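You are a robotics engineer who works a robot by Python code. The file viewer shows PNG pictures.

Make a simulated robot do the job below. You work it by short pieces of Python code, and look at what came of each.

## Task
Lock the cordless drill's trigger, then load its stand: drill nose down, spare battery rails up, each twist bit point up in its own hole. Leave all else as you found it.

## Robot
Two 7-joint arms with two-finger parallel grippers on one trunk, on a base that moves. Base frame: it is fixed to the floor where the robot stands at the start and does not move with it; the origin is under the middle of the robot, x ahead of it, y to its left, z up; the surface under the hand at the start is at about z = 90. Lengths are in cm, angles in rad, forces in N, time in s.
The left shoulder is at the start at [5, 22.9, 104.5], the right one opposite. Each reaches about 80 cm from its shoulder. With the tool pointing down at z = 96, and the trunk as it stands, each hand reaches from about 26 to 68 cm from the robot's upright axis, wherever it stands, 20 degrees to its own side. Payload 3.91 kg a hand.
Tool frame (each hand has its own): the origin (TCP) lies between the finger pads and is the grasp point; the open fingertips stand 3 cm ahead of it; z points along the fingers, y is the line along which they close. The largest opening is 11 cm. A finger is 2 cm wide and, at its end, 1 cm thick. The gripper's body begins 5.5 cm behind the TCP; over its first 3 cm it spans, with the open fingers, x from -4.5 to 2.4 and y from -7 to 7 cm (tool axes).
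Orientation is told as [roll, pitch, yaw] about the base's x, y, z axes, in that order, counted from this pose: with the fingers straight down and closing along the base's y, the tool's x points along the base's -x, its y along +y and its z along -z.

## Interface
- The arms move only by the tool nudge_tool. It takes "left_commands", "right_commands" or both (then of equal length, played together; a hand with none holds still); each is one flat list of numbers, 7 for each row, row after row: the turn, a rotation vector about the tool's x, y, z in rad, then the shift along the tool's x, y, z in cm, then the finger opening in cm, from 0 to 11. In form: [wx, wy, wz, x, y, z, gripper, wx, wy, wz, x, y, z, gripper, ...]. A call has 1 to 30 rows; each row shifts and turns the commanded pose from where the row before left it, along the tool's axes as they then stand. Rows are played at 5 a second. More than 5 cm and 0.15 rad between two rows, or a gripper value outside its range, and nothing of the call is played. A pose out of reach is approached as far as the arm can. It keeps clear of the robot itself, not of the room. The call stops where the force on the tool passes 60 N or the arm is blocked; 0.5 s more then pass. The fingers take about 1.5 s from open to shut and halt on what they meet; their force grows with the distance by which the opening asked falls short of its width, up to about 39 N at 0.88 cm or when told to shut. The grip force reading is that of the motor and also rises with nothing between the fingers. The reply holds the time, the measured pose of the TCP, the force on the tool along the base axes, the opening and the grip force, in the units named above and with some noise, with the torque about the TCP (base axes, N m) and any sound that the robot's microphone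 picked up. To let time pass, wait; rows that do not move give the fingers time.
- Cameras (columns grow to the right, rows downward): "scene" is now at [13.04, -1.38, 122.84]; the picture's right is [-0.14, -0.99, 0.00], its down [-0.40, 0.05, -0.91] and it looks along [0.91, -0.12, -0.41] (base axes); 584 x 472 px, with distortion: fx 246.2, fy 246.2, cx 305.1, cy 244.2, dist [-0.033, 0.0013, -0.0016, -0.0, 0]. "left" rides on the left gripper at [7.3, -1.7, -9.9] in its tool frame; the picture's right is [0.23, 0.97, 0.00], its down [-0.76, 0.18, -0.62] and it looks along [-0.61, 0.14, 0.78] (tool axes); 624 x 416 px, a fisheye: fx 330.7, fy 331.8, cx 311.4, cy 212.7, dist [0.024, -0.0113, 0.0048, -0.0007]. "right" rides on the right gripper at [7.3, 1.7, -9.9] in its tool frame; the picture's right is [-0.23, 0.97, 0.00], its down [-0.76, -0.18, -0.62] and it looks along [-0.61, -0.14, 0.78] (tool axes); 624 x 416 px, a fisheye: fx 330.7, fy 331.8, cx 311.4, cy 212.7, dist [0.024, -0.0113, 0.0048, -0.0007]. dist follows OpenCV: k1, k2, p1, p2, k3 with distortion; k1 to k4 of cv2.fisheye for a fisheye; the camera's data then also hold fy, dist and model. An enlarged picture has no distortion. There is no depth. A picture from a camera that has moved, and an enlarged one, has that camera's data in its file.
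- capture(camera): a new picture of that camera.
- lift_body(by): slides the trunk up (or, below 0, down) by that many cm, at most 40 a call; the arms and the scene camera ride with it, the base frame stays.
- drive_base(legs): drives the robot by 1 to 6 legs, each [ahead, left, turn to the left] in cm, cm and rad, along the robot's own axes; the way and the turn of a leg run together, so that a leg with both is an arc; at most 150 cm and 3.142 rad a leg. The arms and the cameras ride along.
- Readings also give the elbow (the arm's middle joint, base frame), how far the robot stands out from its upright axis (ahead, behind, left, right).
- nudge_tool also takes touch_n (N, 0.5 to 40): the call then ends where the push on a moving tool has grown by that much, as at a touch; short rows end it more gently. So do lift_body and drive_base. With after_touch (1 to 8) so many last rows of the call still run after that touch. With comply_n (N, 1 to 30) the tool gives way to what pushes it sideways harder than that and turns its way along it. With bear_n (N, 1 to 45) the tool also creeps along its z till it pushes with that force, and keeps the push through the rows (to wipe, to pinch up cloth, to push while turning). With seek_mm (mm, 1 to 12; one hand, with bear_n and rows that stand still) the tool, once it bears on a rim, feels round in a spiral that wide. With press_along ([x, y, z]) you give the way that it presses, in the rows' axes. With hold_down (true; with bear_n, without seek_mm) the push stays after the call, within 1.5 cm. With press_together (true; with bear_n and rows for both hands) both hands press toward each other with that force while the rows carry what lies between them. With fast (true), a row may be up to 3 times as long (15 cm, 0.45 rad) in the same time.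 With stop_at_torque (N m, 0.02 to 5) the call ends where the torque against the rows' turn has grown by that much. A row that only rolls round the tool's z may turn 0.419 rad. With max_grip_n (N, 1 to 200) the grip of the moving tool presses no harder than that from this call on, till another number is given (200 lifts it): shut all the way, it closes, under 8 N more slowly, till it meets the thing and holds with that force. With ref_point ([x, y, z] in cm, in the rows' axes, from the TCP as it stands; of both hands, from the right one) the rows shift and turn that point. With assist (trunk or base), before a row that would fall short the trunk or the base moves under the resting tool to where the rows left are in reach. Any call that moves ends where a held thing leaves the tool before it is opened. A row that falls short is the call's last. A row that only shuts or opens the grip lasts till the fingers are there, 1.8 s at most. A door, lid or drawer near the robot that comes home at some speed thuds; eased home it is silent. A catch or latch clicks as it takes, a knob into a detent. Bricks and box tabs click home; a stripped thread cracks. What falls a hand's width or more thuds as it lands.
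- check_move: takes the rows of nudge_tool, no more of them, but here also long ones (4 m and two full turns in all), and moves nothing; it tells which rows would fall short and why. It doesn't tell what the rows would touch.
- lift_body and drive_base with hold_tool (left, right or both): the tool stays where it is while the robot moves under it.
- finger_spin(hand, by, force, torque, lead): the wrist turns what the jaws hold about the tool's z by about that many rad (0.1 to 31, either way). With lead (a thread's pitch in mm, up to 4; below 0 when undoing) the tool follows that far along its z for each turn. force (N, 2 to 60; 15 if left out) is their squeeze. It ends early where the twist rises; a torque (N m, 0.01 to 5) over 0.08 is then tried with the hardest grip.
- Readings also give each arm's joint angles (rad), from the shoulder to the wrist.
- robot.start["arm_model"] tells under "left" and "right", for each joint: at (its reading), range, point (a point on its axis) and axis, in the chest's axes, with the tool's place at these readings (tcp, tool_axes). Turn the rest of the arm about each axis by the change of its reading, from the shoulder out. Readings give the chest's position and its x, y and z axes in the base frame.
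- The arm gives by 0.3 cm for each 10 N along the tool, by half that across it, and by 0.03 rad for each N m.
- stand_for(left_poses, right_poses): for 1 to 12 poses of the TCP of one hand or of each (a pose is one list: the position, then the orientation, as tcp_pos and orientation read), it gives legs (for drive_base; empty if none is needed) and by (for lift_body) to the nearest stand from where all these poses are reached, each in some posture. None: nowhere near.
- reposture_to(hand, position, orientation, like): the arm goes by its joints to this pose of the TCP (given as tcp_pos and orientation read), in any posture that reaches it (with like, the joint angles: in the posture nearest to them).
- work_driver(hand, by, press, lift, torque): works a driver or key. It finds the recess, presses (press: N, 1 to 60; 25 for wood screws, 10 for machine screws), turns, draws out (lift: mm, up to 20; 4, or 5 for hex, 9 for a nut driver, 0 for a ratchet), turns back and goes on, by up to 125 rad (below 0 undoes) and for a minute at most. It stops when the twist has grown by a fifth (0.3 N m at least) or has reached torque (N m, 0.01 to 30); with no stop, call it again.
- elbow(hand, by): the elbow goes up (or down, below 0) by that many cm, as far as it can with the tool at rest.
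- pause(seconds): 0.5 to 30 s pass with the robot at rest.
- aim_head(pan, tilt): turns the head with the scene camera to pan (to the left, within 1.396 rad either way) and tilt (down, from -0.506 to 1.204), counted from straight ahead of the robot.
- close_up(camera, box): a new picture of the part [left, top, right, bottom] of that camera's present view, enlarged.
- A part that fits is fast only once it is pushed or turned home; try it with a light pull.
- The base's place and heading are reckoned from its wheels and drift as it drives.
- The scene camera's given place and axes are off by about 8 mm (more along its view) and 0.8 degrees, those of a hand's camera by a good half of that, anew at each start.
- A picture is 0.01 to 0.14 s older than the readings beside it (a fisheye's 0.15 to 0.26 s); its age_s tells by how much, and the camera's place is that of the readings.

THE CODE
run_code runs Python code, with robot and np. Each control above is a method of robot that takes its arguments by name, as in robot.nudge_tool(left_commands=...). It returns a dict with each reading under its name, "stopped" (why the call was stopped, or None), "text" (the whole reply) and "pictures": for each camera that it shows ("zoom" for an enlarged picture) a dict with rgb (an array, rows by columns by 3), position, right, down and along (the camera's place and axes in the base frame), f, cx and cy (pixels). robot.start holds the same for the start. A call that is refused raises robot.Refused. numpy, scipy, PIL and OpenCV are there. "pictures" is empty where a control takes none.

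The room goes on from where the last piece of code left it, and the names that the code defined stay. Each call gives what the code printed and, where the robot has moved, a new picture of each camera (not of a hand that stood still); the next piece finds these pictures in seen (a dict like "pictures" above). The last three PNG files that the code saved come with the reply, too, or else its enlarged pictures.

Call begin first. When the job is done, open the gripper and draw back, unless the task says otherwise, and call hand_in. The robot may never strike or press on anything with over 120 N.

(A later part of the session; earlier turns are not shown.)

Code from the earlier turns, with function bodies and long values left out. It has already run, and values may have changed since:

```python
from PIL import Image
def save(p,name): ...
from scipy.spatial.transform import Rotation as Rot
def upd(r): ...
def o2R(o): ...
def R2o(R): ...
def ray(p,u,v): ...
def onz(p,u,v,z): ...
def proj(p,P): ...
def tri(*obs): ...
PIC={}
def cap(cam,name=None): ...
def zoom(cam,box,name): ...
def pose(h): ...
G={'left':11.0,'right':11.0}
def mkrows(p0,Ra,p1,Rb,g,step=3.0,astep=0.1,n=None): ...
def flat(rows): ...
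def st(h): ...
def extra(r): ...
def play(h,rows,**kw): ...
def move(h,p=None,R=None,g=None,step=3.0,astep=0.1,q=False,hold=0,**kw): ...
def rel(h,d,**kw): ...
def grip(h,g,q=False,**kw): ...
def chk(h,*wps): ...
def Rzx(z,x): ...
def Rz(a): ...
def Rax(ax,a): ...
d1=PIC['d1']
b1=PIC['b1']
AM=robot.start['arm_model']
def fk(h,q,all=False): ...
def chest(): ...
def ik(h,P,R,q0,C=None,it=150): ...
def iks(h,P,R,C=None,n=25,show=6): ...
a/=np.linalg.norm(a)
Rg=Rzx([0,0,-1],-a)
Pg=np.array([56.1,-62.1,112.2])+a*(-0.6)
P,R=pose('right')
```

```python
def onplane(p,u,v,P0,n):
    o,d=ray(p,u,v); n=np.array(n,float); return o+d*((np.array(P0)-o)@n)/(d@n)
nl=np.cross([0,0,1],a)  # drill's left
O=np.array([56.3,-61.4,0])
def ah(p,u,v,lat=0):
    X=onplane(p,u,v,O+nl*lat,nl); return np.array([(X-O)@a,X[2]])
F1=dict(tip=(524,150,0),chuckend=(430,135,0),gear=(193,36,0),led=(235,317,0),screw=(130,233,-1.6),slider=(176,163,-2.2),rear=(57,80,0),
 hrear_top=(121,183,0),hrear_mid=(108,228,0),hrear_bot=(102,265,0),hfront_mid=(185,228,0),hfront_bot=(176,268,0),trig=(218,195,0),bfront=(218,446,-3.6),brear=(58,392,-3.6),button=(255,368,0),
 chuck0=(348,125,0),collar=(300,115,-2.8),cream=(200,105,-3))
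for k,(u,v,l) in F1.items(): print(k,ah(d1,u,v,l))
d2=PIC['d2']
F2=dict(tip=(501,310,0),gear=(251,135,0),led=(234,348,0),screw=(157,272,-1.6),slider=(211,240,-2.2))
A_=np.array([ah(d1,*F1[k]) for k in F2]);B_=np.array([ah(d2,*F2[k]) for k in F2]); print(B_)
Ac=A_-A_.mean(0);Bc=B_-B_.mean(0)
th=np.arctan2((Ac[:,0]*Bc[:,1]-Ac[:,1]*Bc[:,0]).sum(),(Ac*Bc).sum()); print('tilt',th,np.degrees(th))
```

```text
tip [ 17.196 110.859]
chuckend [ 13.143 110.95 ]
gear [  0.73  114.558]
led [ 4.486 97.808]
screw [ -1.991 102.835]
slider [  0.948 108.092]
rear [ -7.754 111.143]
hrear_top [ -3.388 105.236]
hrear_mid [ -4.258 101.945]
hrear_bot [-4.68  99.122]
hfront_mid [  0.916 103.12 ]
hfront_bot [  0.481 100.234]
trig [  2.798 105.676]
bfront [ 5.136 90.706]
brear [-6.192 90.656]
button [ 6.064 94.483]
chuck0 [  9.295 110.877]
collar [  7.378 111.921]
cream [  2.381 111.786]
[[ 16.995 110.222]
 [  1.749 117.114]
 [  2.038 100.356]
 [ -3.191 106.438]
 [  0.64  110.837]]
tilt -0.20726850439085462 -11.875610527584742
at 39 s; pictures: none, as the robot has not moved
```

```python
print('block',onz(d1,178,257,90),onz(d1,472,242,90),'nut',onz(PIC['zd'],38,383,90),'rack',onz(b1,517,335,90),onz(b1,521,180,90))
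hd=0.45; a2=np.array([np.cos(hd),np.sin(hd),0]); Rg2=Rzx([0,0,-1],-a2)
P,R=pose('right')
move('right',[56.5,-67,117.5],R,step=1.0,q=True)
move('right',[58.5,-68,117.5],Rg2,step=1.0,astep=0.07)
```

```text
block [ 76.096 -64.12   90.   ] [ 79.589 -92.996  90.   ] nut [ 70.236 -54.161  90.   ] rack [ 49.573 -50.103  90.   ] [ 57.473 -48.981  90.   ]
  >> right joints allow a turn about the tool's z of: [0.175, -6.109]
  >> right joints allow a turn about the tool's z of: [2.269, -3.84]
  >> right joints allow a turn about the tool's z of: [2.793, -3.491]
right pos [58.34, -68.14, 117.39] ori [0.005, -0.006, 0.455] F [0.4, -0.1, -18.7] T [0.08, -0.2, -0.06] w 6.19 gf 39.1 
   q [2.028, 0.513, -1.908, 1.384, 1.976, -1.545, 0.461] el [38.69, -90.73, 136.37] stopped None chest [4.33, -58.25, 124.64]
at 48 s; pictures: scene, right
```

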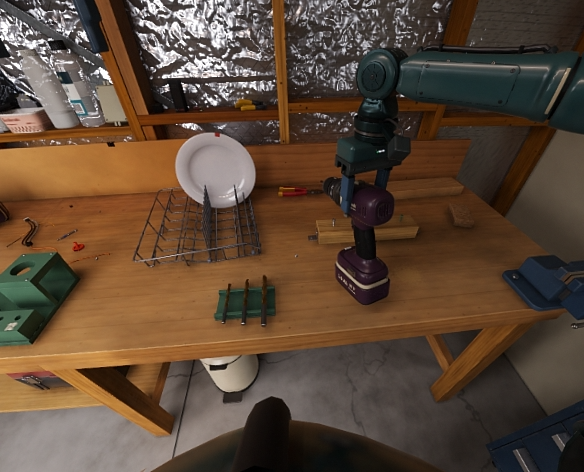

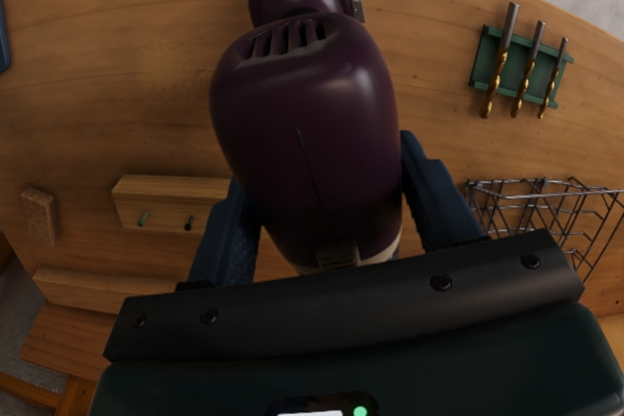

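```python
move('right',[63,-67,115.5],Rg2,step=1.0,q=True)
r=move('right',[63,-67,111.5],Rg2,step=0.3,touch_n=8)
zoom('scene',[310,150,420,300],'d3')
```

```text
>> right joints allow a turn about the tool's z of: [2.793, -3.316]
  >> right joints allow a turn about the tool's z of: [2.793, -3.316] | stopped in row 11 (right hand): the force on the tool changed by as much as was asked; the commanded pose now lies on the row's line, as far along as the tool got
right pos [63.0, -67.0, 113.35] ori [-0.005, 0.001, 0.446] F [-0.3, 0.0, -14.8] T [0.12, -0.2, 0.01] w 6.19 gf 38.7 
   q [1.908, 0.391, -1.929, 1.14, 1.941, -1.508, 0.354] el [40.86, -87.09, 133.74] stopped stopped in row 11 (right hand): the force on the tool changed by as much as was asked; the commanded pose now lies on the row's line, as far along as the tool got chest [4.22, -58.17, 124.55]
at 54 s; pictures: scene, right, d3.png
```

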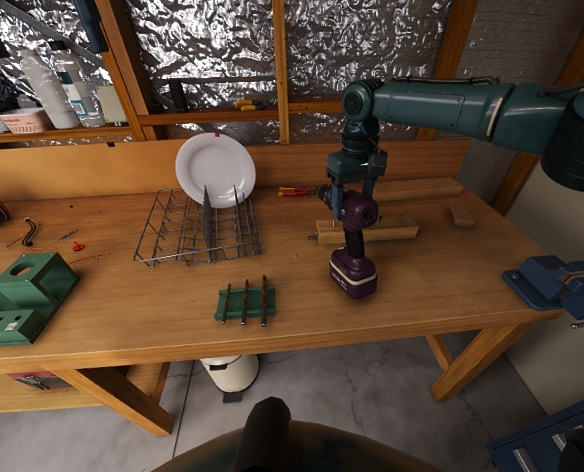

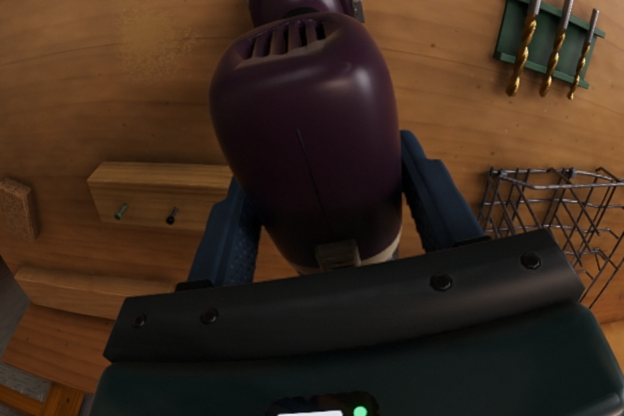

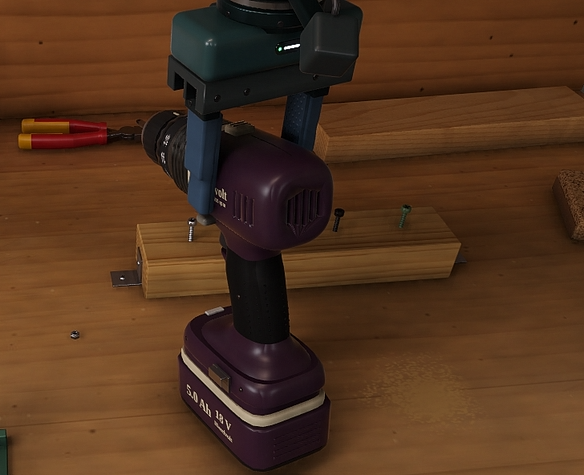

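```python
def arc(h,C,axis,ang,n,dz=0,g=None,shift=(0,0,0),**kw):
    p0,Ra=pose(h); rows=[]; pp,Rp=p0,Ra; C=np.array(C,float)
    for i in range(1,n+1):
        Q=Rax(axis,ang*i/n); pn=C+Q@(p0-C)+(np.array([0,0,dz])+np.array(shift))*i/n; Rn=Q@Ra
        rows+=mkrows(pp,Rp,pn,Rn,G[h],n=1); pp,Rp=pn,Rn
    r=play(h,rows,**kw); st(h); return r
l2=np.cross([0,0,1],a2)
P,R=pose('right'); E=np.array([P[0],P[1],90])+a2*1.6
rel('right',[0,0,-0.25],q=True)
arc('right',E,l2,-0.205,12,dz=-0.1)
zoom('scene',[310,150,430,320],'d3')
```

```text
>> right joints allow a turn about the tool's z of: [2.793, -3.316]
  >> right joints allow a turn about the tool's z of: [2.443, -3.491]
right pos [58.69, -69.1, 112.51] ori [-0.002, -0.197, 0.443] F [0.8, -2.6, 0.2] T [0.02, -0.06, -0.22] w 6.19 gf 39.3 
   q [1.976, 0.653, -1.936, 1.611, 1.777, -1.288, 0.578] el [37.3, -94.71, 134.16] stopped None chest [4.03, -58.2, 124.67]
at 57 s; pictures: scene, right, d3.png
```

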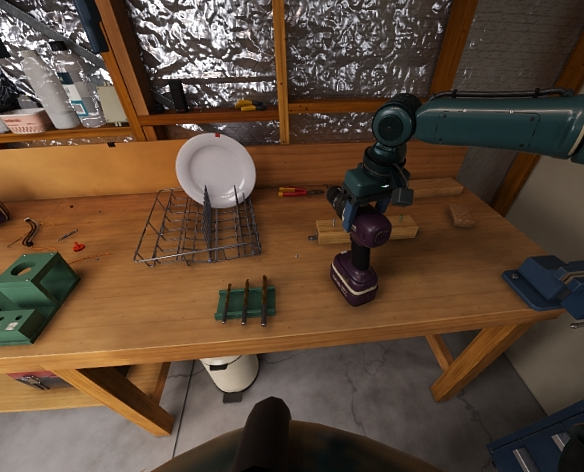

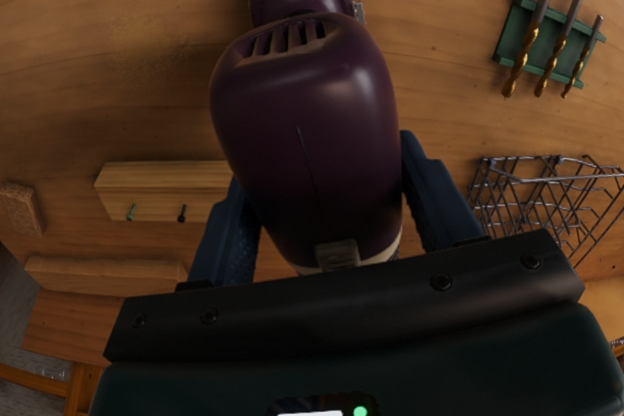

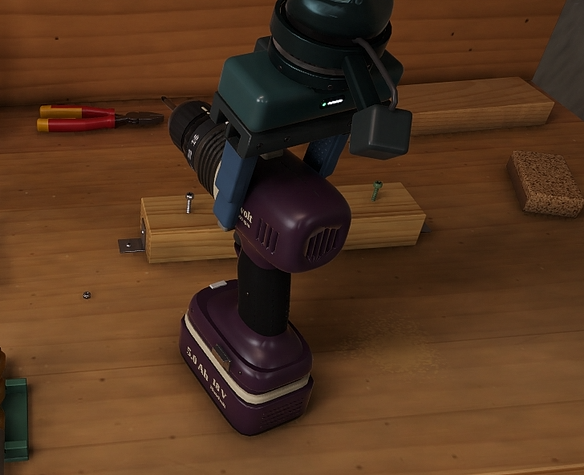

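```python
PD=pose('right')[0].copy()
grip('right',7.0,q=True); grip('right',10,q=True)
P,R=pose('right')
move('right',P-R[:,2]*10,R,q=True)
move('right',[44,-84,140],Rzx([0,0,-1],[-1,-0.12,0]))
sR=PIC['sR']; print('cabinet',onz(sR,407,322,0),'leg',onz(sR,362,331,0))
upd(robot.aim_head(pan=-1.2,tilt=0.9)); cap('scene','floorR')
upd(robot.aim_head(pan=-0.2,tilt=0.6))
```

```text
>> right joints allow a turn about the tool's z of: [2.443, -3.491]
  >> right joints allow a turn about the tool's z of: [2.443, -3.491]
  >> right joints allow a turn about the tool's z of: [2.618, -3.491]
  >> right joints allow a turn about the tool's z of: [2.443, -3.491]
right pos [44.11, -83.92, 140.11] ori [-0.008, 0.0, 0.125] F [0.3, 0.8, -0.2] T [-0.02, -0.03, 0.02] w 9.97 gf 0.0 
   q [2.779, 0.815, -2.15, 1.496, 2.304, -2.009, 0.597] el [23.25, -100.42, 145.26] stopped None chest [4.19, -58.15, 124.63]
cabinet [  41.552 -151.196    0.   ] leg [  61.105 -123.346    0.   ]
at 68 s; pictures: scene, right, floorR.png
```

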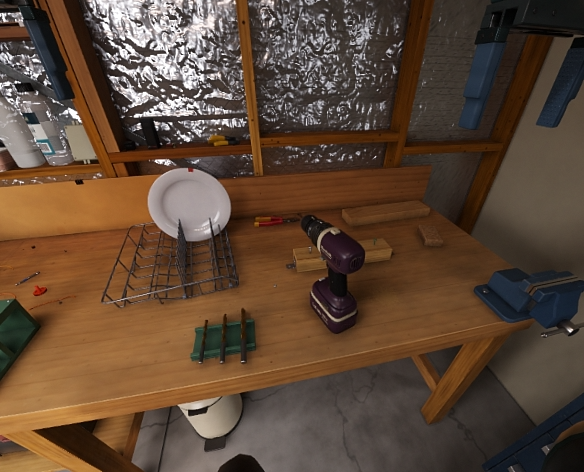

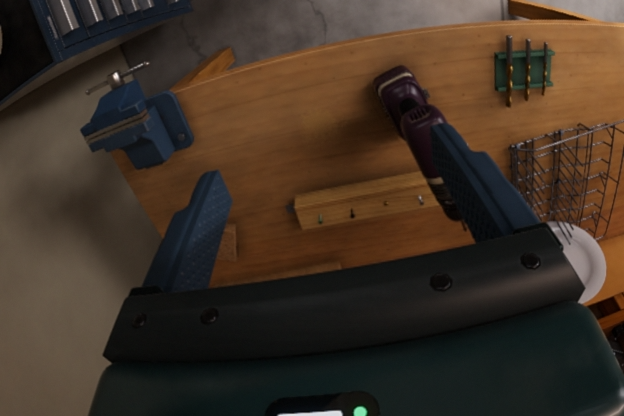

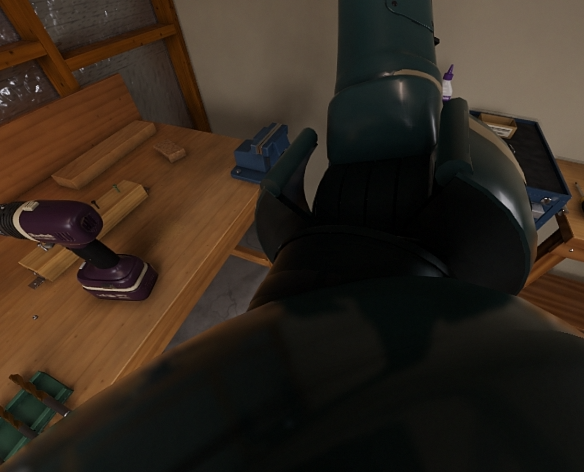

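```python
from scipy.spatial.transform import Slerp
def Cof(x,y,hd,z): return (np.array([x,y,z],float),Rz(hd))
def track(h,q,wps,C=None,n=8,verbose=False):
    rg=np.array(AM[h]['range']); c,A=C if C is not None else chest()
    p,R=fk(h,q); p=A@p+c; R=A@R; worst=9;emax=0;zmin=999; out=[]
    for P1,R1 in wps:
        sl=Slerp([0,1],Rot.from_matrix([R,R1]))
        for t in np.linspace(0,1,n+1)[1:]:
            q,e,pts=ik(h,p+(np.array(P1)-p)*t,sl(t).as_matrix(),q,(c,A),40); emax=max(emax,e)
            worst=min(worst,np.minimum(q-rg[:,0],rg[:,1]-q).min()); zmin=min(zmin,pts[3][2])
        p,R=np.array(P1,float),R1; out.append(q.round(2))
    return worst,emax,zmin,out
hd=0.443; a2=np.array([np.cos(hd),np.sin(hd),0]); l2=np.cross([0,0,1],a2)
O2=np.array([PD[0],PD[1],0]); print(O2)
Ph=O2-a2*3+[0,0,103.6]
for name,Rh in(('xup',Rzx(a2,[0,0,1])),('xdown',Rzx(a2,[0,0,-1]))):
  for C in (Cof(-2,-80,0.12,118),):
    print(name)
    sols=iks('right',Ph,Rh,C,n=30,show=0)
    Rd=Rax(l2,np.pi/2)@Rh; Rf=Rz(-np.pi/2+0.12-hd)@Rd
    for m,q,pts in sols[:10]:
        w,e,zm,o=track('right',q,[(Ph+[0,0,12],Rh),(Ph+[0,0,18],Rd),(Ph+[-3,-10,22],Rf)],C)
        print(' m%.2f'%m,q.round(2),'el',pts[3].round(0),'-> w%.2f e%.3f'%(w,e),o[1],o[2])
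```

```text
[ 58.69 -69.1    0.  ]
xup
 m0.57 [ 0.63  0.17 -0.88  1.71 -0.5  -0.75 -2.16] el [  25. -103.   94.] -> w0.03 e0.109 [ 1.94 -0.37 -0.65  0.06  0.81 -1.9  -2.97] [ 2.07 -0.26 -2.54  0.06  2.69 -1.98 -1.24]
 m0.21 [ 0.54  0.08 -0.75  1.71  2.66  0.69  0.82] el [  23. -101.   92.] -> w0.03 e0.351 [ 1.94 -0.37  0.49  0.06  2.83  1.94  0.07] [ 2.07 -0.3   2.54  0.06  0.74  1.98  1.86]
 m0.05 [ 0.33 -0.23 -0.42  1.71 -0.3  -0.54 -2.95] el [ 16. -93.  90.] -> w0.03 e0.108 [ 1.94 -0.37 -0.71  0.06  0.86 -1.91 -2.97] [ 2.07 -0.26 -2.54  0.06  2.69 -1.98 -1.24]
 m0.05 [ 0.34 -0.2  -0.46  1.71  2.81  0.55  0.27] el [ 17. -94.  90.] -> w0.03 e0.351 [ 1.94 -0.37  0.49  0.06  2.83  1.94  0.07] [ 2.07 -0.3   2.54  0.06  0.74  1.98  1.86]
 m0.04 [ 0.34 -0.21 -0.45  1.71  2.82  0.55  0.25] el [ 17. -94.  90.] -> w0.03 e0.351 [ 1.94 -0.37  0.49  0.06  2.83  1.94  0.07] [ 2.07 -0.3   2.54  0.06  0.74  1.98  1.86]
xdown
 m0.76 [ 1.29  0.36 -1.69  1.71 -0.39 -1.07  1.78] el [  35. -108.  110.] -> w0.03 e0.109 [ 1.97 -0.37 -1.47  0.06  1.65 -1.92  0.16] [ 2.07 -0.26 -2.54  0.06  2.69 -1.98  1.9 ]
 m0.75 [ 1.37  0.35 -1.79  1.71 -0.37 -1.1   1.86] el [  36. -107.  112.] -> w0.03 e0.109 [ 1.98 -0.37 -1.56  0.06  1.75 -1.91  0.16] [ 2.07 -0.26 -2.54  0.06  2.69 -1.98  1.9 ]
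 m0.23 [ 0.74  0.24 -1.02  1.71  2.63  0.82 -1.99] el [  27. -105.   96.] -> w0.03 e0.454 [ 1.94 -0.37  0.52  0.06  2.83  1.94 -2.97] [ 2.07 -0.3   2.54  0.06  0.74  1.98 -1.28]
 m0.23 [ 0.75  0.25 -1.03  1.71  2.63  0.83 -1.97] el [  28. -106.   96.] -> w0.03 e0.454 [ 1.94 -0.37  0.52  0.06  2.83  1.94 -2.97] [ 2.07 -0.3   2.54  0.06  0.74  1.98 -1.28]
 m0.21 [ 0.55  0.1  -0.78  1.71  2.65  0.71 -2.29] el [  23. -102.   92.] -> w0.03 e0.454 [ 1.94 -0.37  0.52  0.06  2.83  1.94 -2.97] [ 2.07 -0.3   2.54  0.06  0.74  1.98 -1.28]
 m0.05 [ 1.93 -0.03 -2.52  1.71 -0.05 -1.25  2.58] el [ 35. -97. 127.] -> w0.03 e0.109 [ 2.   -0.37 -2.17  0.06  2.38 -1.9   0.15] [ 2.07 -0.26 -2.54  0.06  2.69 -1.98  1.9 ]
 m0.03 [ 0.27 -0.37 -0.31  1.71 -0.17 -0.5  -0.11] el [ 14. -89.  91.] -> w0.03 e0.109 [ 1.94 -0.37 -0.7   0.06  0.85 -1.91  0.15] [ 2.07 -0.26 -2.54  0.06  2.69 -1.98  1.9 ]
at 68 s; pictures: none, as the robot has not moved
```

```python
r=upd(robot.drive_base(legs=[[-8,-21,0]])); print(r['robot x, y, heading'])
r=upd(robot.lift_body(by=-4))
Rv=Rzx(a2,[0,0,-1]); Pv=O2-a2*17+[0,0,107]
sols=iks('right',Pv,Rv,n=40,show=10)
st('right')
```

```text
[-1.54, -79.86, 0.119]
  m 0.27 [ 1.48  0.47 -2.02  2.24 -0.4  -1.53  1.89] el [  35. -111.  117.] wr [ 26. -85. 107.]
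  m 0.27 [ 1.17  0.55 -1.72  2.24 -0.5  -1.4   1.63] el [  33. -114.  110.] wr [ 26. -85. 107.]
  m 0.27 [ 0.45  0.42 -1.03  2.24 -0.6  -1.04  1.03] el [  21. -112.   95.] wr [ 26. -85. 107.]
  m 0.27 [ 0.7   0.52 -1.26  2.24  2.55  1.18 -1.88] el [  26. -114.  100.] wr [ 26. -85. 107.]
  m 0.27 [ 0.23  0.26 -0.81  2.24  2.58  0.89 -2.38] el [  15. -108.   92.] wr [ 26. -85. 107.]
  m 0.27 [ 0.42  0.4  -1.    2.24  2.54  1.03 -2.14] el [  20. -111.   95.] wr [ 26. -85. 107.]
  m 0.27 [ 0.45  0.42 -1.03  2.24  2.54  1.04 -2.11] el [  21. -112.   95.] wr [ 26. -85. 107.]
  m 0.27 [ 0.63  0.5  -1.2   2.24 -0.59 -1.15  1.21] el [  25. -113.   99.] wr [ 26. -85. 107.]
  m 0.03 [-0.2  -0.37 -0.42  2.24 -0.07 -0.61 -0.36] el [  1. -91.  92.] wr [ 26. -85. 107.]
  m 0.03 [-0.2  -0.37 -0.42  2.24 -0.07 -0.61 -0.36] el [  1. -91.  92.] wr [ 26. -85. 107.]
right pos [38.39, -106.05, 136.16] ori [-0.009, 0.001, 0.121] F [-0.2, 0.7, -0.1] T [-0.01, -0.01, 0.02] w 9.97 gf 0.1 
   q [2.775, 0.815, -2.147, 1.497, 2.3, -2.009, 0.599] el [17.44, -122.48, 141.27] stopped None chest [-1.59, -79.95, 120.74]
at 72 s; pictures: scene, right, left
```

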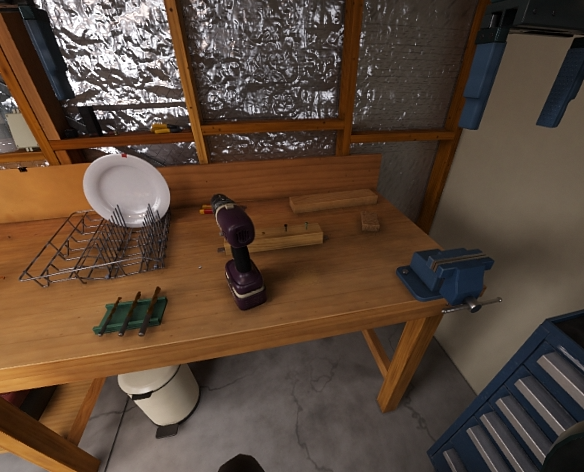

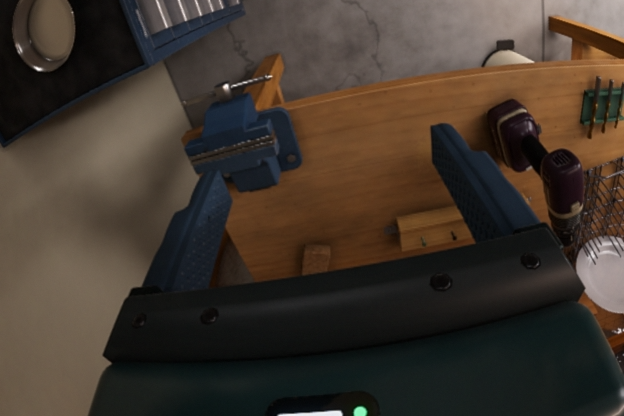

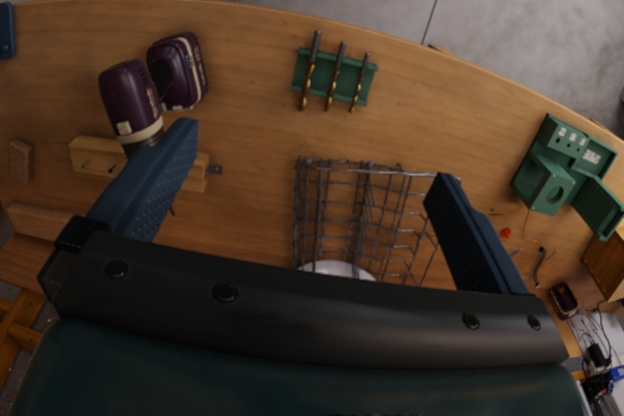

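```python
Pv0=np.array([42,-86,114.])
r=chk('right',(Pv0,Rv),(Pv,Rv))
if 'short' not in r['text']:
    move('right',Pv0,Rv,g=11); move('right',Pv,Rv)
```

```text
right hand would fall short: row 1, 2 (row 1: joint 4 at its end (1 is at the shoulder); short by 10.3 cm and 0.559 rad; another posture of the arm reaches the last pose; with assist the robot looks for a place from which the rows are in reach)
at 72 s; pictures: scene
```

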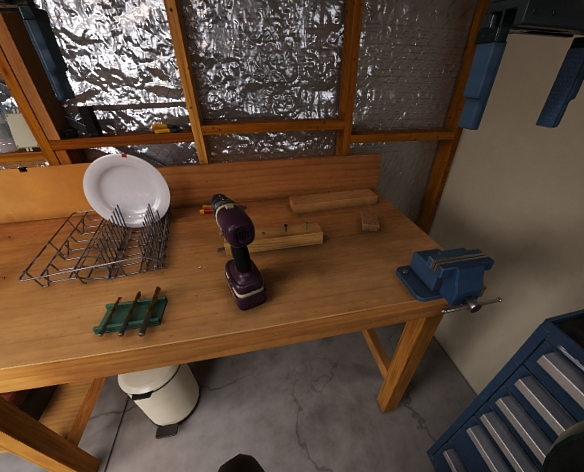

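```python
def repost(h,P,R,like=None):
    kw={} if like is None else {'like':[float(x) for x in like]}
    r=upd(robot.reposture_to(hand=h,position=[float(x) for x in P],orientation=[float(x) for x in R2o(R)],**kw)); extra(r); st(h); return r
Pv0=np.array([48,-90,124.])
q,e,pts=ik('right',Pv0,Rv,[1.48,0.47,-2.02,2.24,-0.4,-1.53,1.89]); print(q,e,pts[3])
repost('right',Pv0,Rv,q)
chk('right',(Pv+[0,-2,10],Rv),(Pv,Rv))
```

```text
[ 2.008  1.102 -1.906  2.416  0.096 -0.946  1.7  ] 0.00012222014139018315 [  23.366 -127.142  126.786]
code22:7: UserWarning: Gimbal lock detected. Setting third angle to zero since it is not possible to uniquely determine all angles.
  repost('right',Pv0,Rv,q)
right pos [47.95, -90.04, 124.09] ori [-1.401, -1.567, 1.841] F [-0.1, 0.5, -0.7] T [-0.01, 0.02, 0.01] w 9.97 gf 0.0 
   q [2.054, 1.093, -1.951, 2.419, 0.094, -0.951, 1.721] el [23.62, -126.88, 127.31] stopped None chest [-1.57, -79.94, 120.71]
every row is in reach
at 75 s; pictures: scene, right
```

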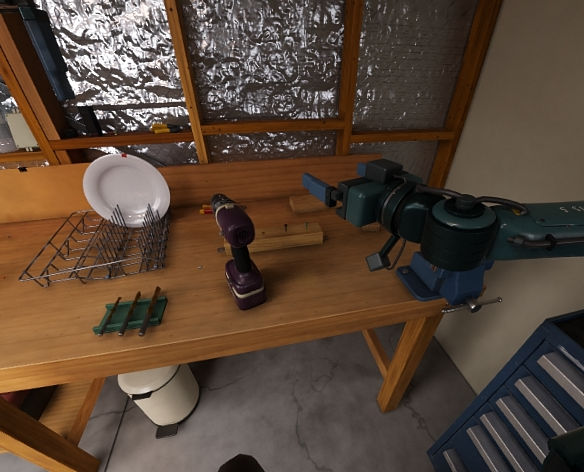

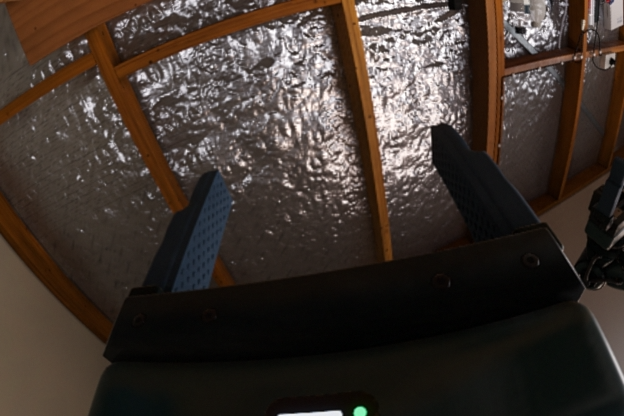

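```python
import warnings; warnings.filterwarnings('ignore')
Pv=O2-a2*17+[0,0,107]-l2*1.7
move('right',Pv+[0,-2,10],Rv,g=11,q=True); move('right',Pv,Rv)
p=cap('right'); PIC['v1']=p; c=proj(p,O2+a2*0.9+[0,0,108]); print(c)
zoom('right',[c[0]-65,c[1]-55,c[0]+65,c[1]+55],'sl1')
```

```text
>> right joints allow a turn about the tool's z of: [2.793, -5.585]
  >> right joints allow a turn about the tool's z of: [2.618, -5.585]
right pos [44.08, -77.86, 107.27] ori [2.445, -1.569, -1.999] F [-0.5, 0.5, -0.1] T [-0.02, 0.0, 0.01] w 10.97 gf 0.1 
   q [1.553, 0.497, -2.091, 2.258, -0.394, -1.511, 1.963] el [35.35, -112.04, 119.12] stopped None chest [-1.53, -79.98, 120.66]
[331.44   80.601]
at 78 s; pictures: scene, right, sl1.png
```

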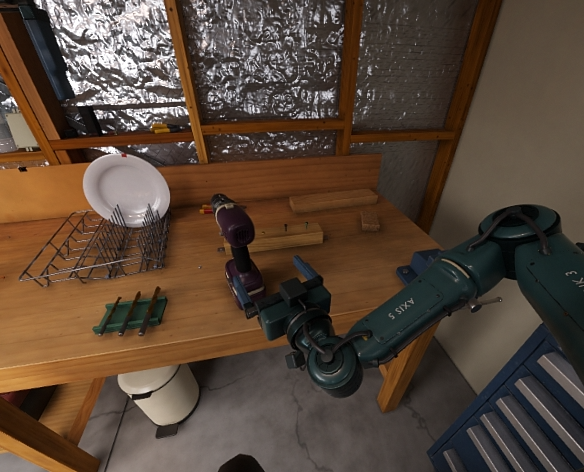

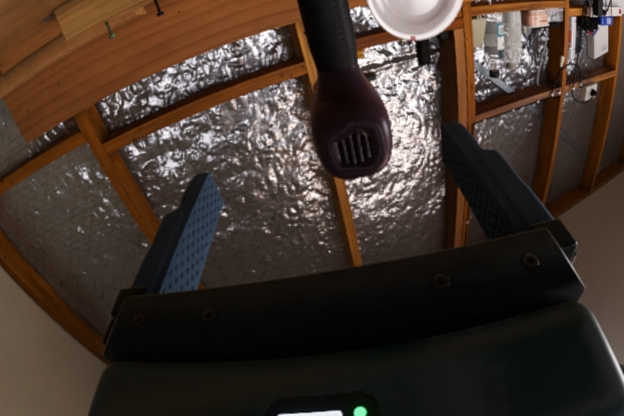

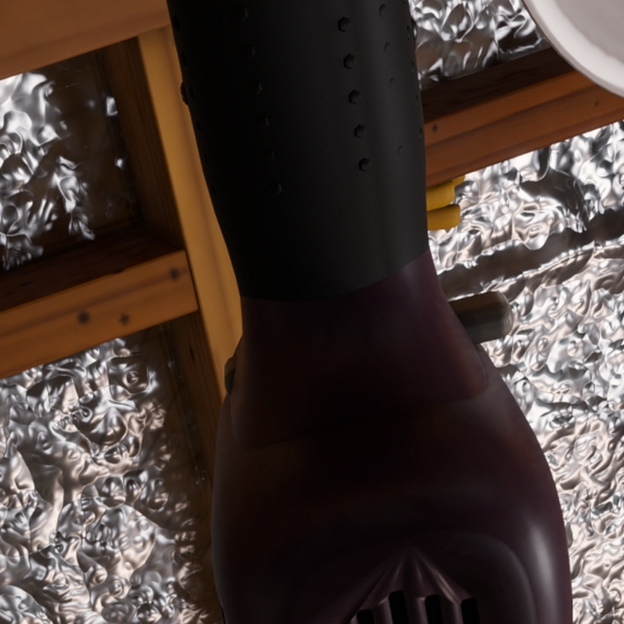

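```python
def lh(p,u,v,aa):
    X=onplane(p,u,v,O2+a2*aa,a2); return np.array([(X-O2)@l2,X[2]])
sl1=PIC['sl1']
for k,(u,v,aa) in dict(Lend=(513,311,.9),Rend=(225,376,.9),Lbase=(458,323,.9),Rbase=(235,374,.9),Ltop=(497,335,.9),Lbot=(492,291,.9),
   headL=(569,545,-3),headR=(213,560,-3),h1L=(424,140,-1.7),h1R=(203,190,-1.7),h2L=(428,250,-1.3),h2R=(241,295,-1.3),h0L=(413,20,-2),h0R=(180,70,-2),nL=(487,350,.9),nL2=(515,400,.9)).items(): print(k,lh(sl1,u,v,aa))
im=Image.fromarray(sl1['rgb']).crop((190,250,560,450)).resize((1110,600),Image.LANCZOS)
arr=(255*(np.array(im)/255.)**0.5).astype(np.uint8); Image.fromarray(arr).save('c.png')
```

```text
Lend [  3.945 108.325]
Rend [ -1.589 108.236]
Lbase [  2.912 108.301]
Rbase [ -1.393 108.244]
Ltop [  3.606 108.688]
Lbot [  3.599 107.881]
headL [  3.984 111.351]
headR [ -2.293 110.153]
h1L [  2.461 104.625]
h1R [ -1.122 104.513]
h2L [  2.338 106.345]
h2R [ -0.886 106.315]
h0L [  2.491 102.951]
h0R [ -1.064 102.774]
nL [  3.391 108.918]
nL2 [  3.819 109.985]
at 78 s; pictures: c.png
```

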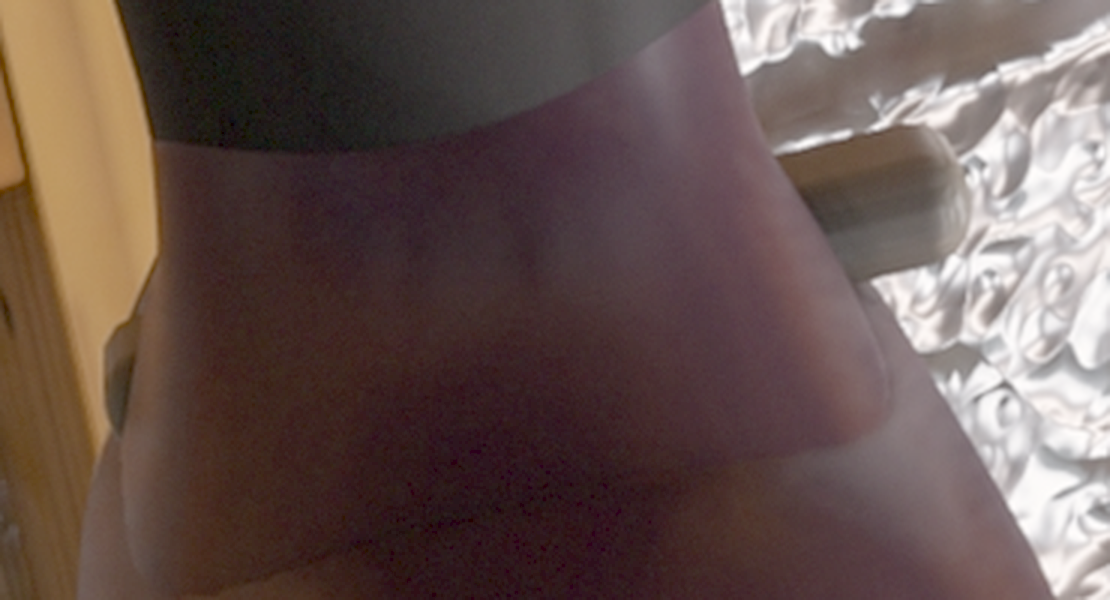

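```python
O3=O2+l2*0.75
Rp=Rzx(-l2,a2); Sl=O3+a2*1.0+[0,0,108.2]+l2*3.2
Pp=Sl+l2*(3+10)+[0,0,-0.6]
r=chk('left',(Pp+[0,0,12],Rp),(Pp,Rp),(Pp-l2*11,Rp))
sols=iks('left',Pp,Rp,n=30,show=8); st('left')
```

```text
left hand would fall short: row 1, 2, 3 (row 1: joint 7 at its end (1 is at the shoulder); short by 14.4 cm and 2.007 rad; another posture of the arm reaches the last pose; with assist the robot looks for a place from which the rows are in reach)
  m 1.12 [ 0.98  0.95 -1.09  1.38 -0.26  0.88 -0.1 ] el [ 15. -31. 111.] wr [ 44. -36. 108.]
  m 1.12 [ 0.96  0.94 -1.06  1.38 -0.28  0.89 -0.09] el [ 15. -31. 110.] wr [ 44. -36. 108.]
  m 1.02 [ 0.72  0.8  -0.61  1.38 -0.68  0.99  0.15] el [ 14. -34. 105.] wr [ 44. -36. 108.]
  m 0.83 [ 0.59  0.58 -0.23  1.38 -1.06  1.18  0.33] el [ 15. -38. 100.] wr [ 44. -36. 108.]
  m 0.28 [ 0.58  0.33  0.1   1.38  1.74 -1.42 -2.72] el [ 17. -45.  97.] wr [ 44. -36. 108.]
  m 0.27 [ 0.66  0.04  0.47  1.38 -1.77  1.74  0.42] el [ 21. -52.  97.] wr [ 44. -36. 108.]
  m 0.26 [ 0.57  0.42 -0.02  1.38  1.86 -1.33 -2.74] el [ 16. -42.  98.] wr [ 44. -36. 108.]
  m 0.22 [ 1.77  0.87 -2.34  1.38  0.71  1.   -0.7 ] el [ 19. -32. 123.] wr [ 44. -36. 108.]
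left pos [45.54, -48.9, 138.71] ori [0.0, -0.002, 0.114] F [-0.2, -0.5, 0.3] T [0.02, 0.0, 0.03] w 10.99 gf 0.0 
   q [2.494, 0.311, -2.321, 0.716, -0.733, 2.004, -2.889] el [19.07, -46.62, 143.68] stopped None chest [-1.53, -79.98, 120.66]
at 78 s; pictures: scene
```

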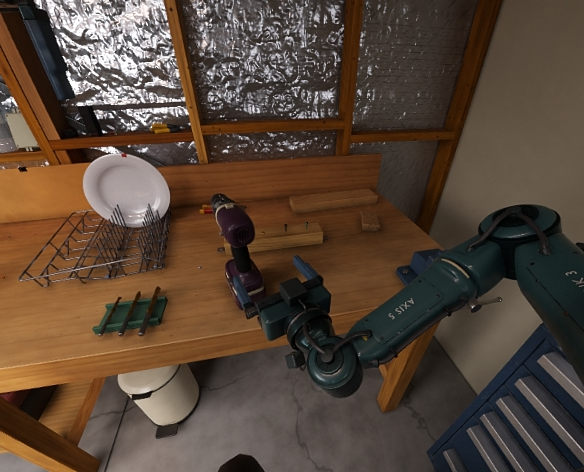

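```python
grip('left',0,q=True)
Pq=Pp+l2*5+[-3,0,20]
q,e,pts=ik('left',Pq,Rp,[1.4,0.95,-1.7,1.38,0.3,0.9,-0.4]); print(q,e,pts[3])
repost('left',Pq,Rp,q)
r=chk('left',(Pp,Rp),(Pp-l2*11,Rp))
if 'short' not in r['text']: move('left',Pp,Rp)
p=cap('left'); PIC['v2']=p; c=proj(p,Sl); print(c)
zoom('left',[c[0]-90,c[1]-70,c[0]+90,c[1]+70],'sl2')
```

```text
>> left joints allow a turn about the tool's z of: [0.0, -5.934]
[ 1.896  1.221 -1.773  1.563  0.028  0.909  0.132] 0.0008806928699461619 [  9.505 -27.031 124.254]
left pos [47.24, -48.83, 127.6] ori [1.578, -0.001, -2.702] F [0.0, -0.2, -0.2] T [0.02, -0.04, 0.03] w 0.01 gf 30.2 
   q [2.421, 1.073, -2.532, 1.557, 0.487, 0.986, -0.194] el [9.42, -28.85, 131.49] stopped None chest [-1.53, -79.97, 120.7]
every row is in reach
  >> left joints allow a turn about the tool's z of: [3.316, -3.665]
left pos [52.33, -53.38, 107.47] ori [1.565, 0.003, -2.698] F [-0.2, -0.3, -0.3] T [0.0, -0.02, 0.03] w 0.01 gf 30.4 
   q [1.62, 0.942, -2.08, 1.379, 0.497, 0.925, -0.579] el [17.69, -30.69, 120.47] stopped None chest [-1.53, -79.98, 120.59]
[322.783  97.481]
at 86 s; pictures: scene, right, left, sl2.png
```

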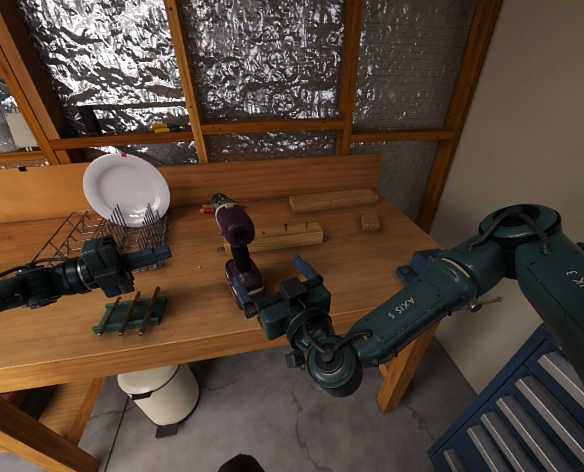

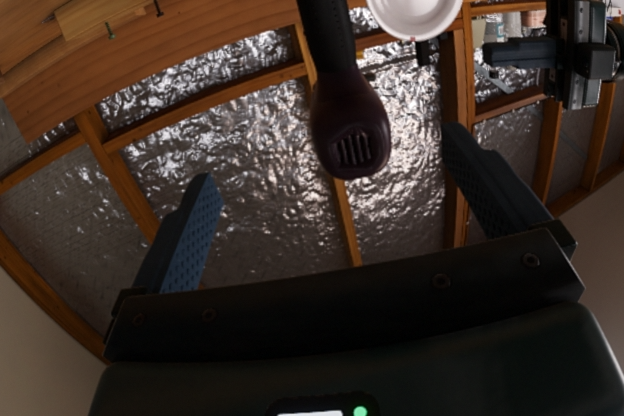

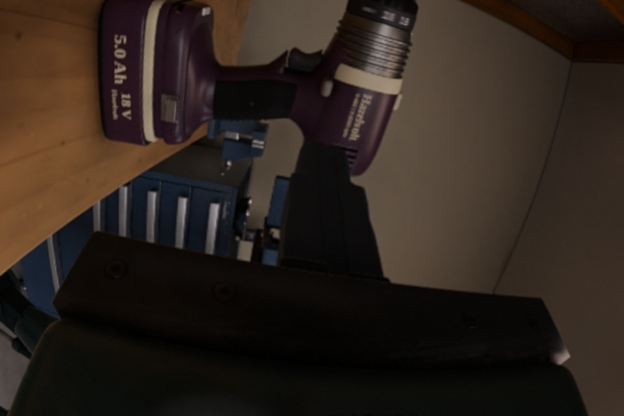

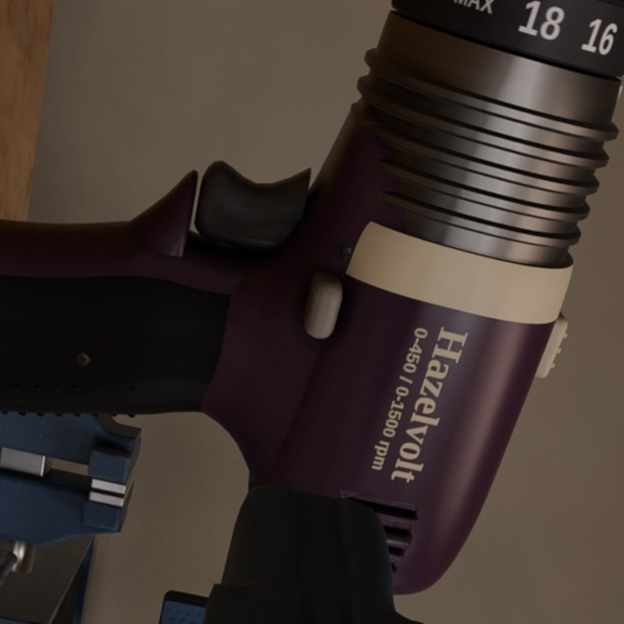

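```python
sl2=PIC['sl2']
def alz(X,O=None): 
    O=O2 if O is None else O
    return np.array([(X-O)@a2,(X-O)@l2,X[2]])
X,e=tri((sl2,322,313),(sl1,511,311)); print('slider',X,alz(X),e)
for k,(u,v,l) in dict(screw=(84,359,2.5),hfront=(100,222,.75),hrear=(100,415,.75),trig=(215,165,.75),neck=(205,411,.75),gear=(560,345,.75),slF=(327,282,3.9),slR=(318,338,3.9)).items(): print(k,alz(onplane(sl2,u,v,O2+l2*l,l2)))
pr=cap('right'); P,R=pose('left'); tip=P+R[:,2]*3; print('tip',alz(tip),proj(pr,tip),proj(sl2,tip+R[:,0]))
c=proj(pr,tip); zoom('right',[c[0]-40,c[1]-40,c[0]+60,c[1]+40],'ft'); print(proj(PIC['ft'],tip+[0,0,1]),proj(PIC['ft'],tip-[0,0,1]))
```

```text
slider [ 58.465 -64.797 108.428] [  1.641   3.984 108.428] [0.11, 0.11]
screw [ -1.1     2.5   103.167]
hfront [  1.591   0.75  102.983]
hrear [ -3.188   0.75  103.564]
trig [  3.409   0.75  105.425]
neck [ -2.438   0.75  106.288]
gear [  1.354   0.75  114.828]
slF [  2.316   3.9   108.269]
slR [  1.108   3.9   108.383]
tip [  0.994  13.929 107.453] [482.642  51.923] [292.179 501.294]
[205.455 418.564] [219.413 313.106]
at 86 s; pictures: ft.png
```

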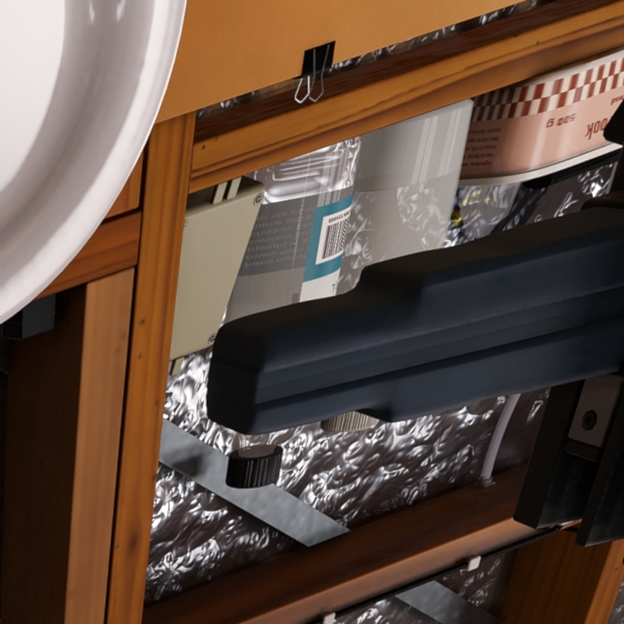

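```python
O3=O2+l2*0.78
Ph=O3-a2*2.5+[0,0,103.6]
move('right',Ph-a2*9,Rv,g=7,q=True)
move('right',Ph,Rv,step=1.0,touch_n=3)
p=cap('left'); c=proj(p,Ph); zoom('left',[90,0,420,260],'g1')
```

```text
>> right joints allow a turn about the tool's z of: [2.443, -5.585]
  >> right joints allow a turn about the tool's z of: [2.443, -5.585]
right pos [56.36, -69.72, 103.85] ori [-0.089, -1.568, 0.53] F [0.2, 0.0, 0.4] T [0.01, 0.0, 0.0] w 7.0 gf 0.0 
   q [1.497, 0.246, -2.023, 1.649, -0.33, -1.168, 2.073] el [37.0, -104.24, 117.47] stopped None chest [-1.53, -80.06, 120.56]
at 91 s; pictures: scene, right, g1.png
```

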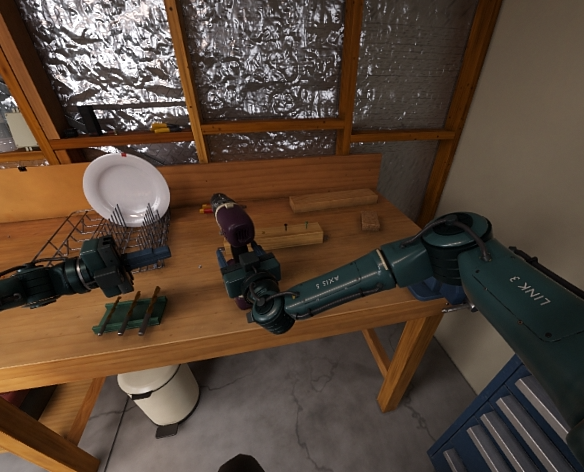

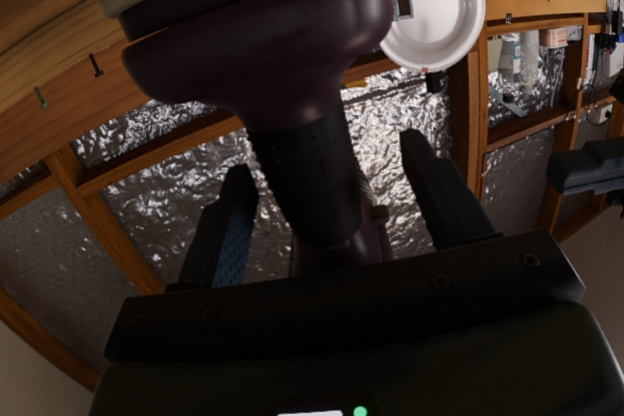

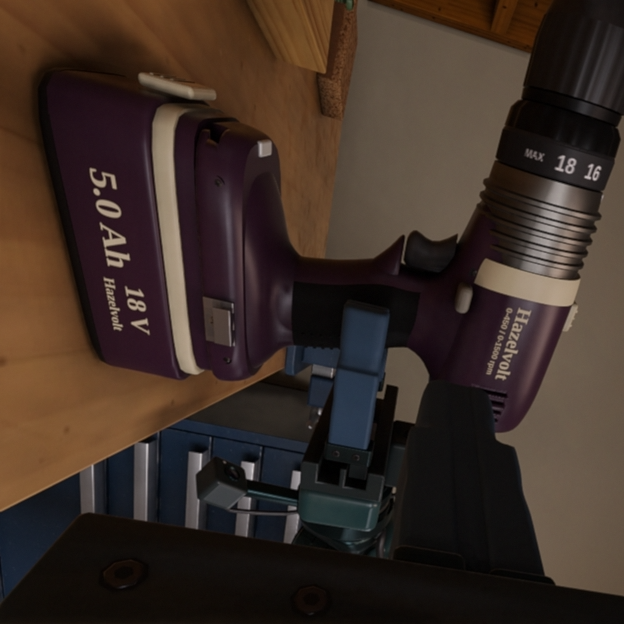

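```python
rel('right',a2*0.3+[0,0,-0.15],q=True)
grip('right',4.4,q=True); grip('right',0)
r=upd(robot.pause(seconds=0.6)); st('right')
zoom('left',[90,0,420,260],'g1')
```

```text
>> right joints allow a turn about the tool's z of: [2.443, -5.585]
  >> right joints allow a turn about the tool's z of: [2.443, -5.585]
  >> right joints allow a turn about the tool's z of: [2.443, -5.585]
right pos [56.49, -69.6, 103.55] ori [0.135, -1.569, 0.305] F [-0.3, -2.1, 0.1] T [0.03, -0.07, -0.13] w 3.64 gf 38.9 
   q [1.489, 0.239, -2.019, 1.632, -0.333, -1.162, 2.075] el [37.02, -104.41, 117.26] stopped None chest [-1.54, -80.08, 120.56]
right pos [56.49, -69.6, 103.55] ori [0.127, -1.57, 0.313] F [0.0, -2.4, -0.1] T [-0.05, -0.01, -0.15] w 3.64 gf 39.1 
   q [1.489, 0.239, -2.019, 1.632, -0.333, -1.162, 2.075] el [37.02, -104.41, 117.26] stopped None chest [-1.53, -80.09, 120.56]
at 94 s; pictures: scene, right, g1.png
```

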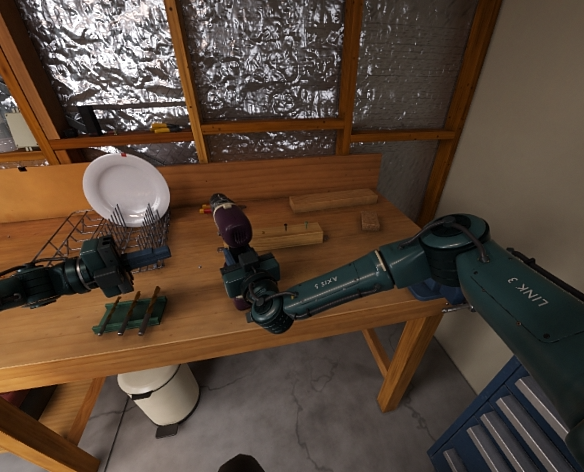

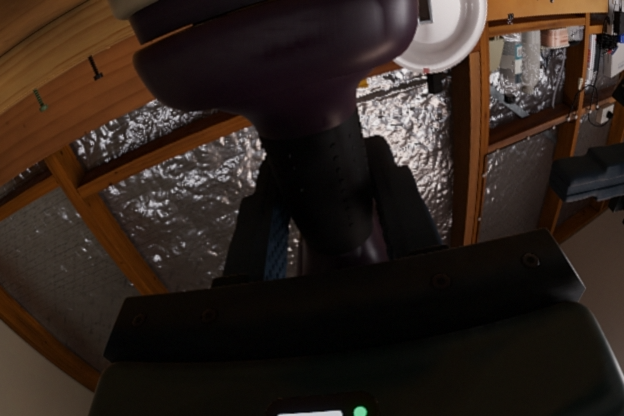

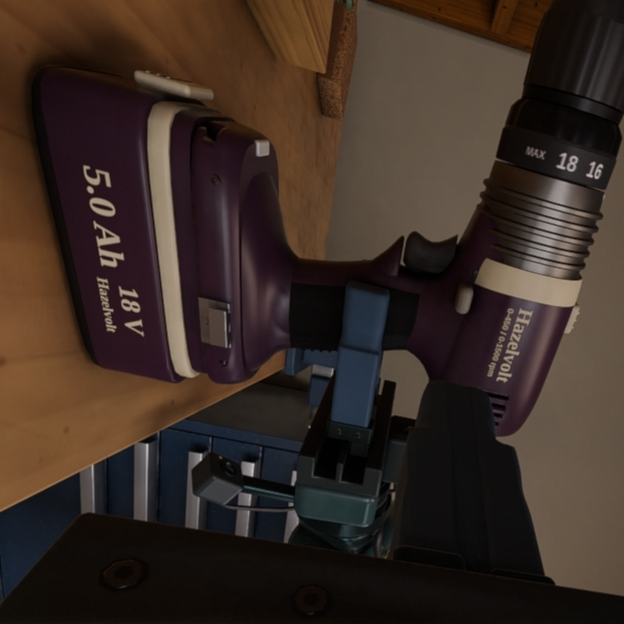

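```python
def at(aa,ll,z): return O2+a2*aa+l2*ll+np.array([0,0,z])
move('left',at(1.6,4.3+3+4,107.9),Rp,q=True)
move('left',at(1.6,4.3+3+1.2,107.9),Rp,step=0.7,touch_n=2)
print(alz(pose('left')[0]))
zoom('left',[250,70,400,200],'sl3')
p=cap('right'); zoom('right',[330,120,480,270],'sl3r')
c=proj(cap('scene'),at(1.6,4,108)); zoom('scene',[c[0]-40,c[1]-35,c[0]+45,c[1]+35],'sl3s')
```

```text
>> left joints allow a turn about the tool's z of: [3.316, -3.84]
  >> left joints allow a turn about the tool's z of: [3.316, -3.84]
left pos [56.34, -60.54, 107.89] ori [1.569, -0.002, -2.7] F [-0.1, 0.1, -1.1] T [0.01, -0.03, -0.01] w 0.01 gf 30.1 
   q [1.588, 0.752, -2.032, 1.307, 0.581, 0.817, -0.604] el [22.44, -34.04, 120.28] stopped None chest [-1.58, -79.98, 120.61]
[  1.546   8.741 107.89 ]
at 97 s; pictures: scene, left, sl3.png, sl3r.png, sl3s.png
```

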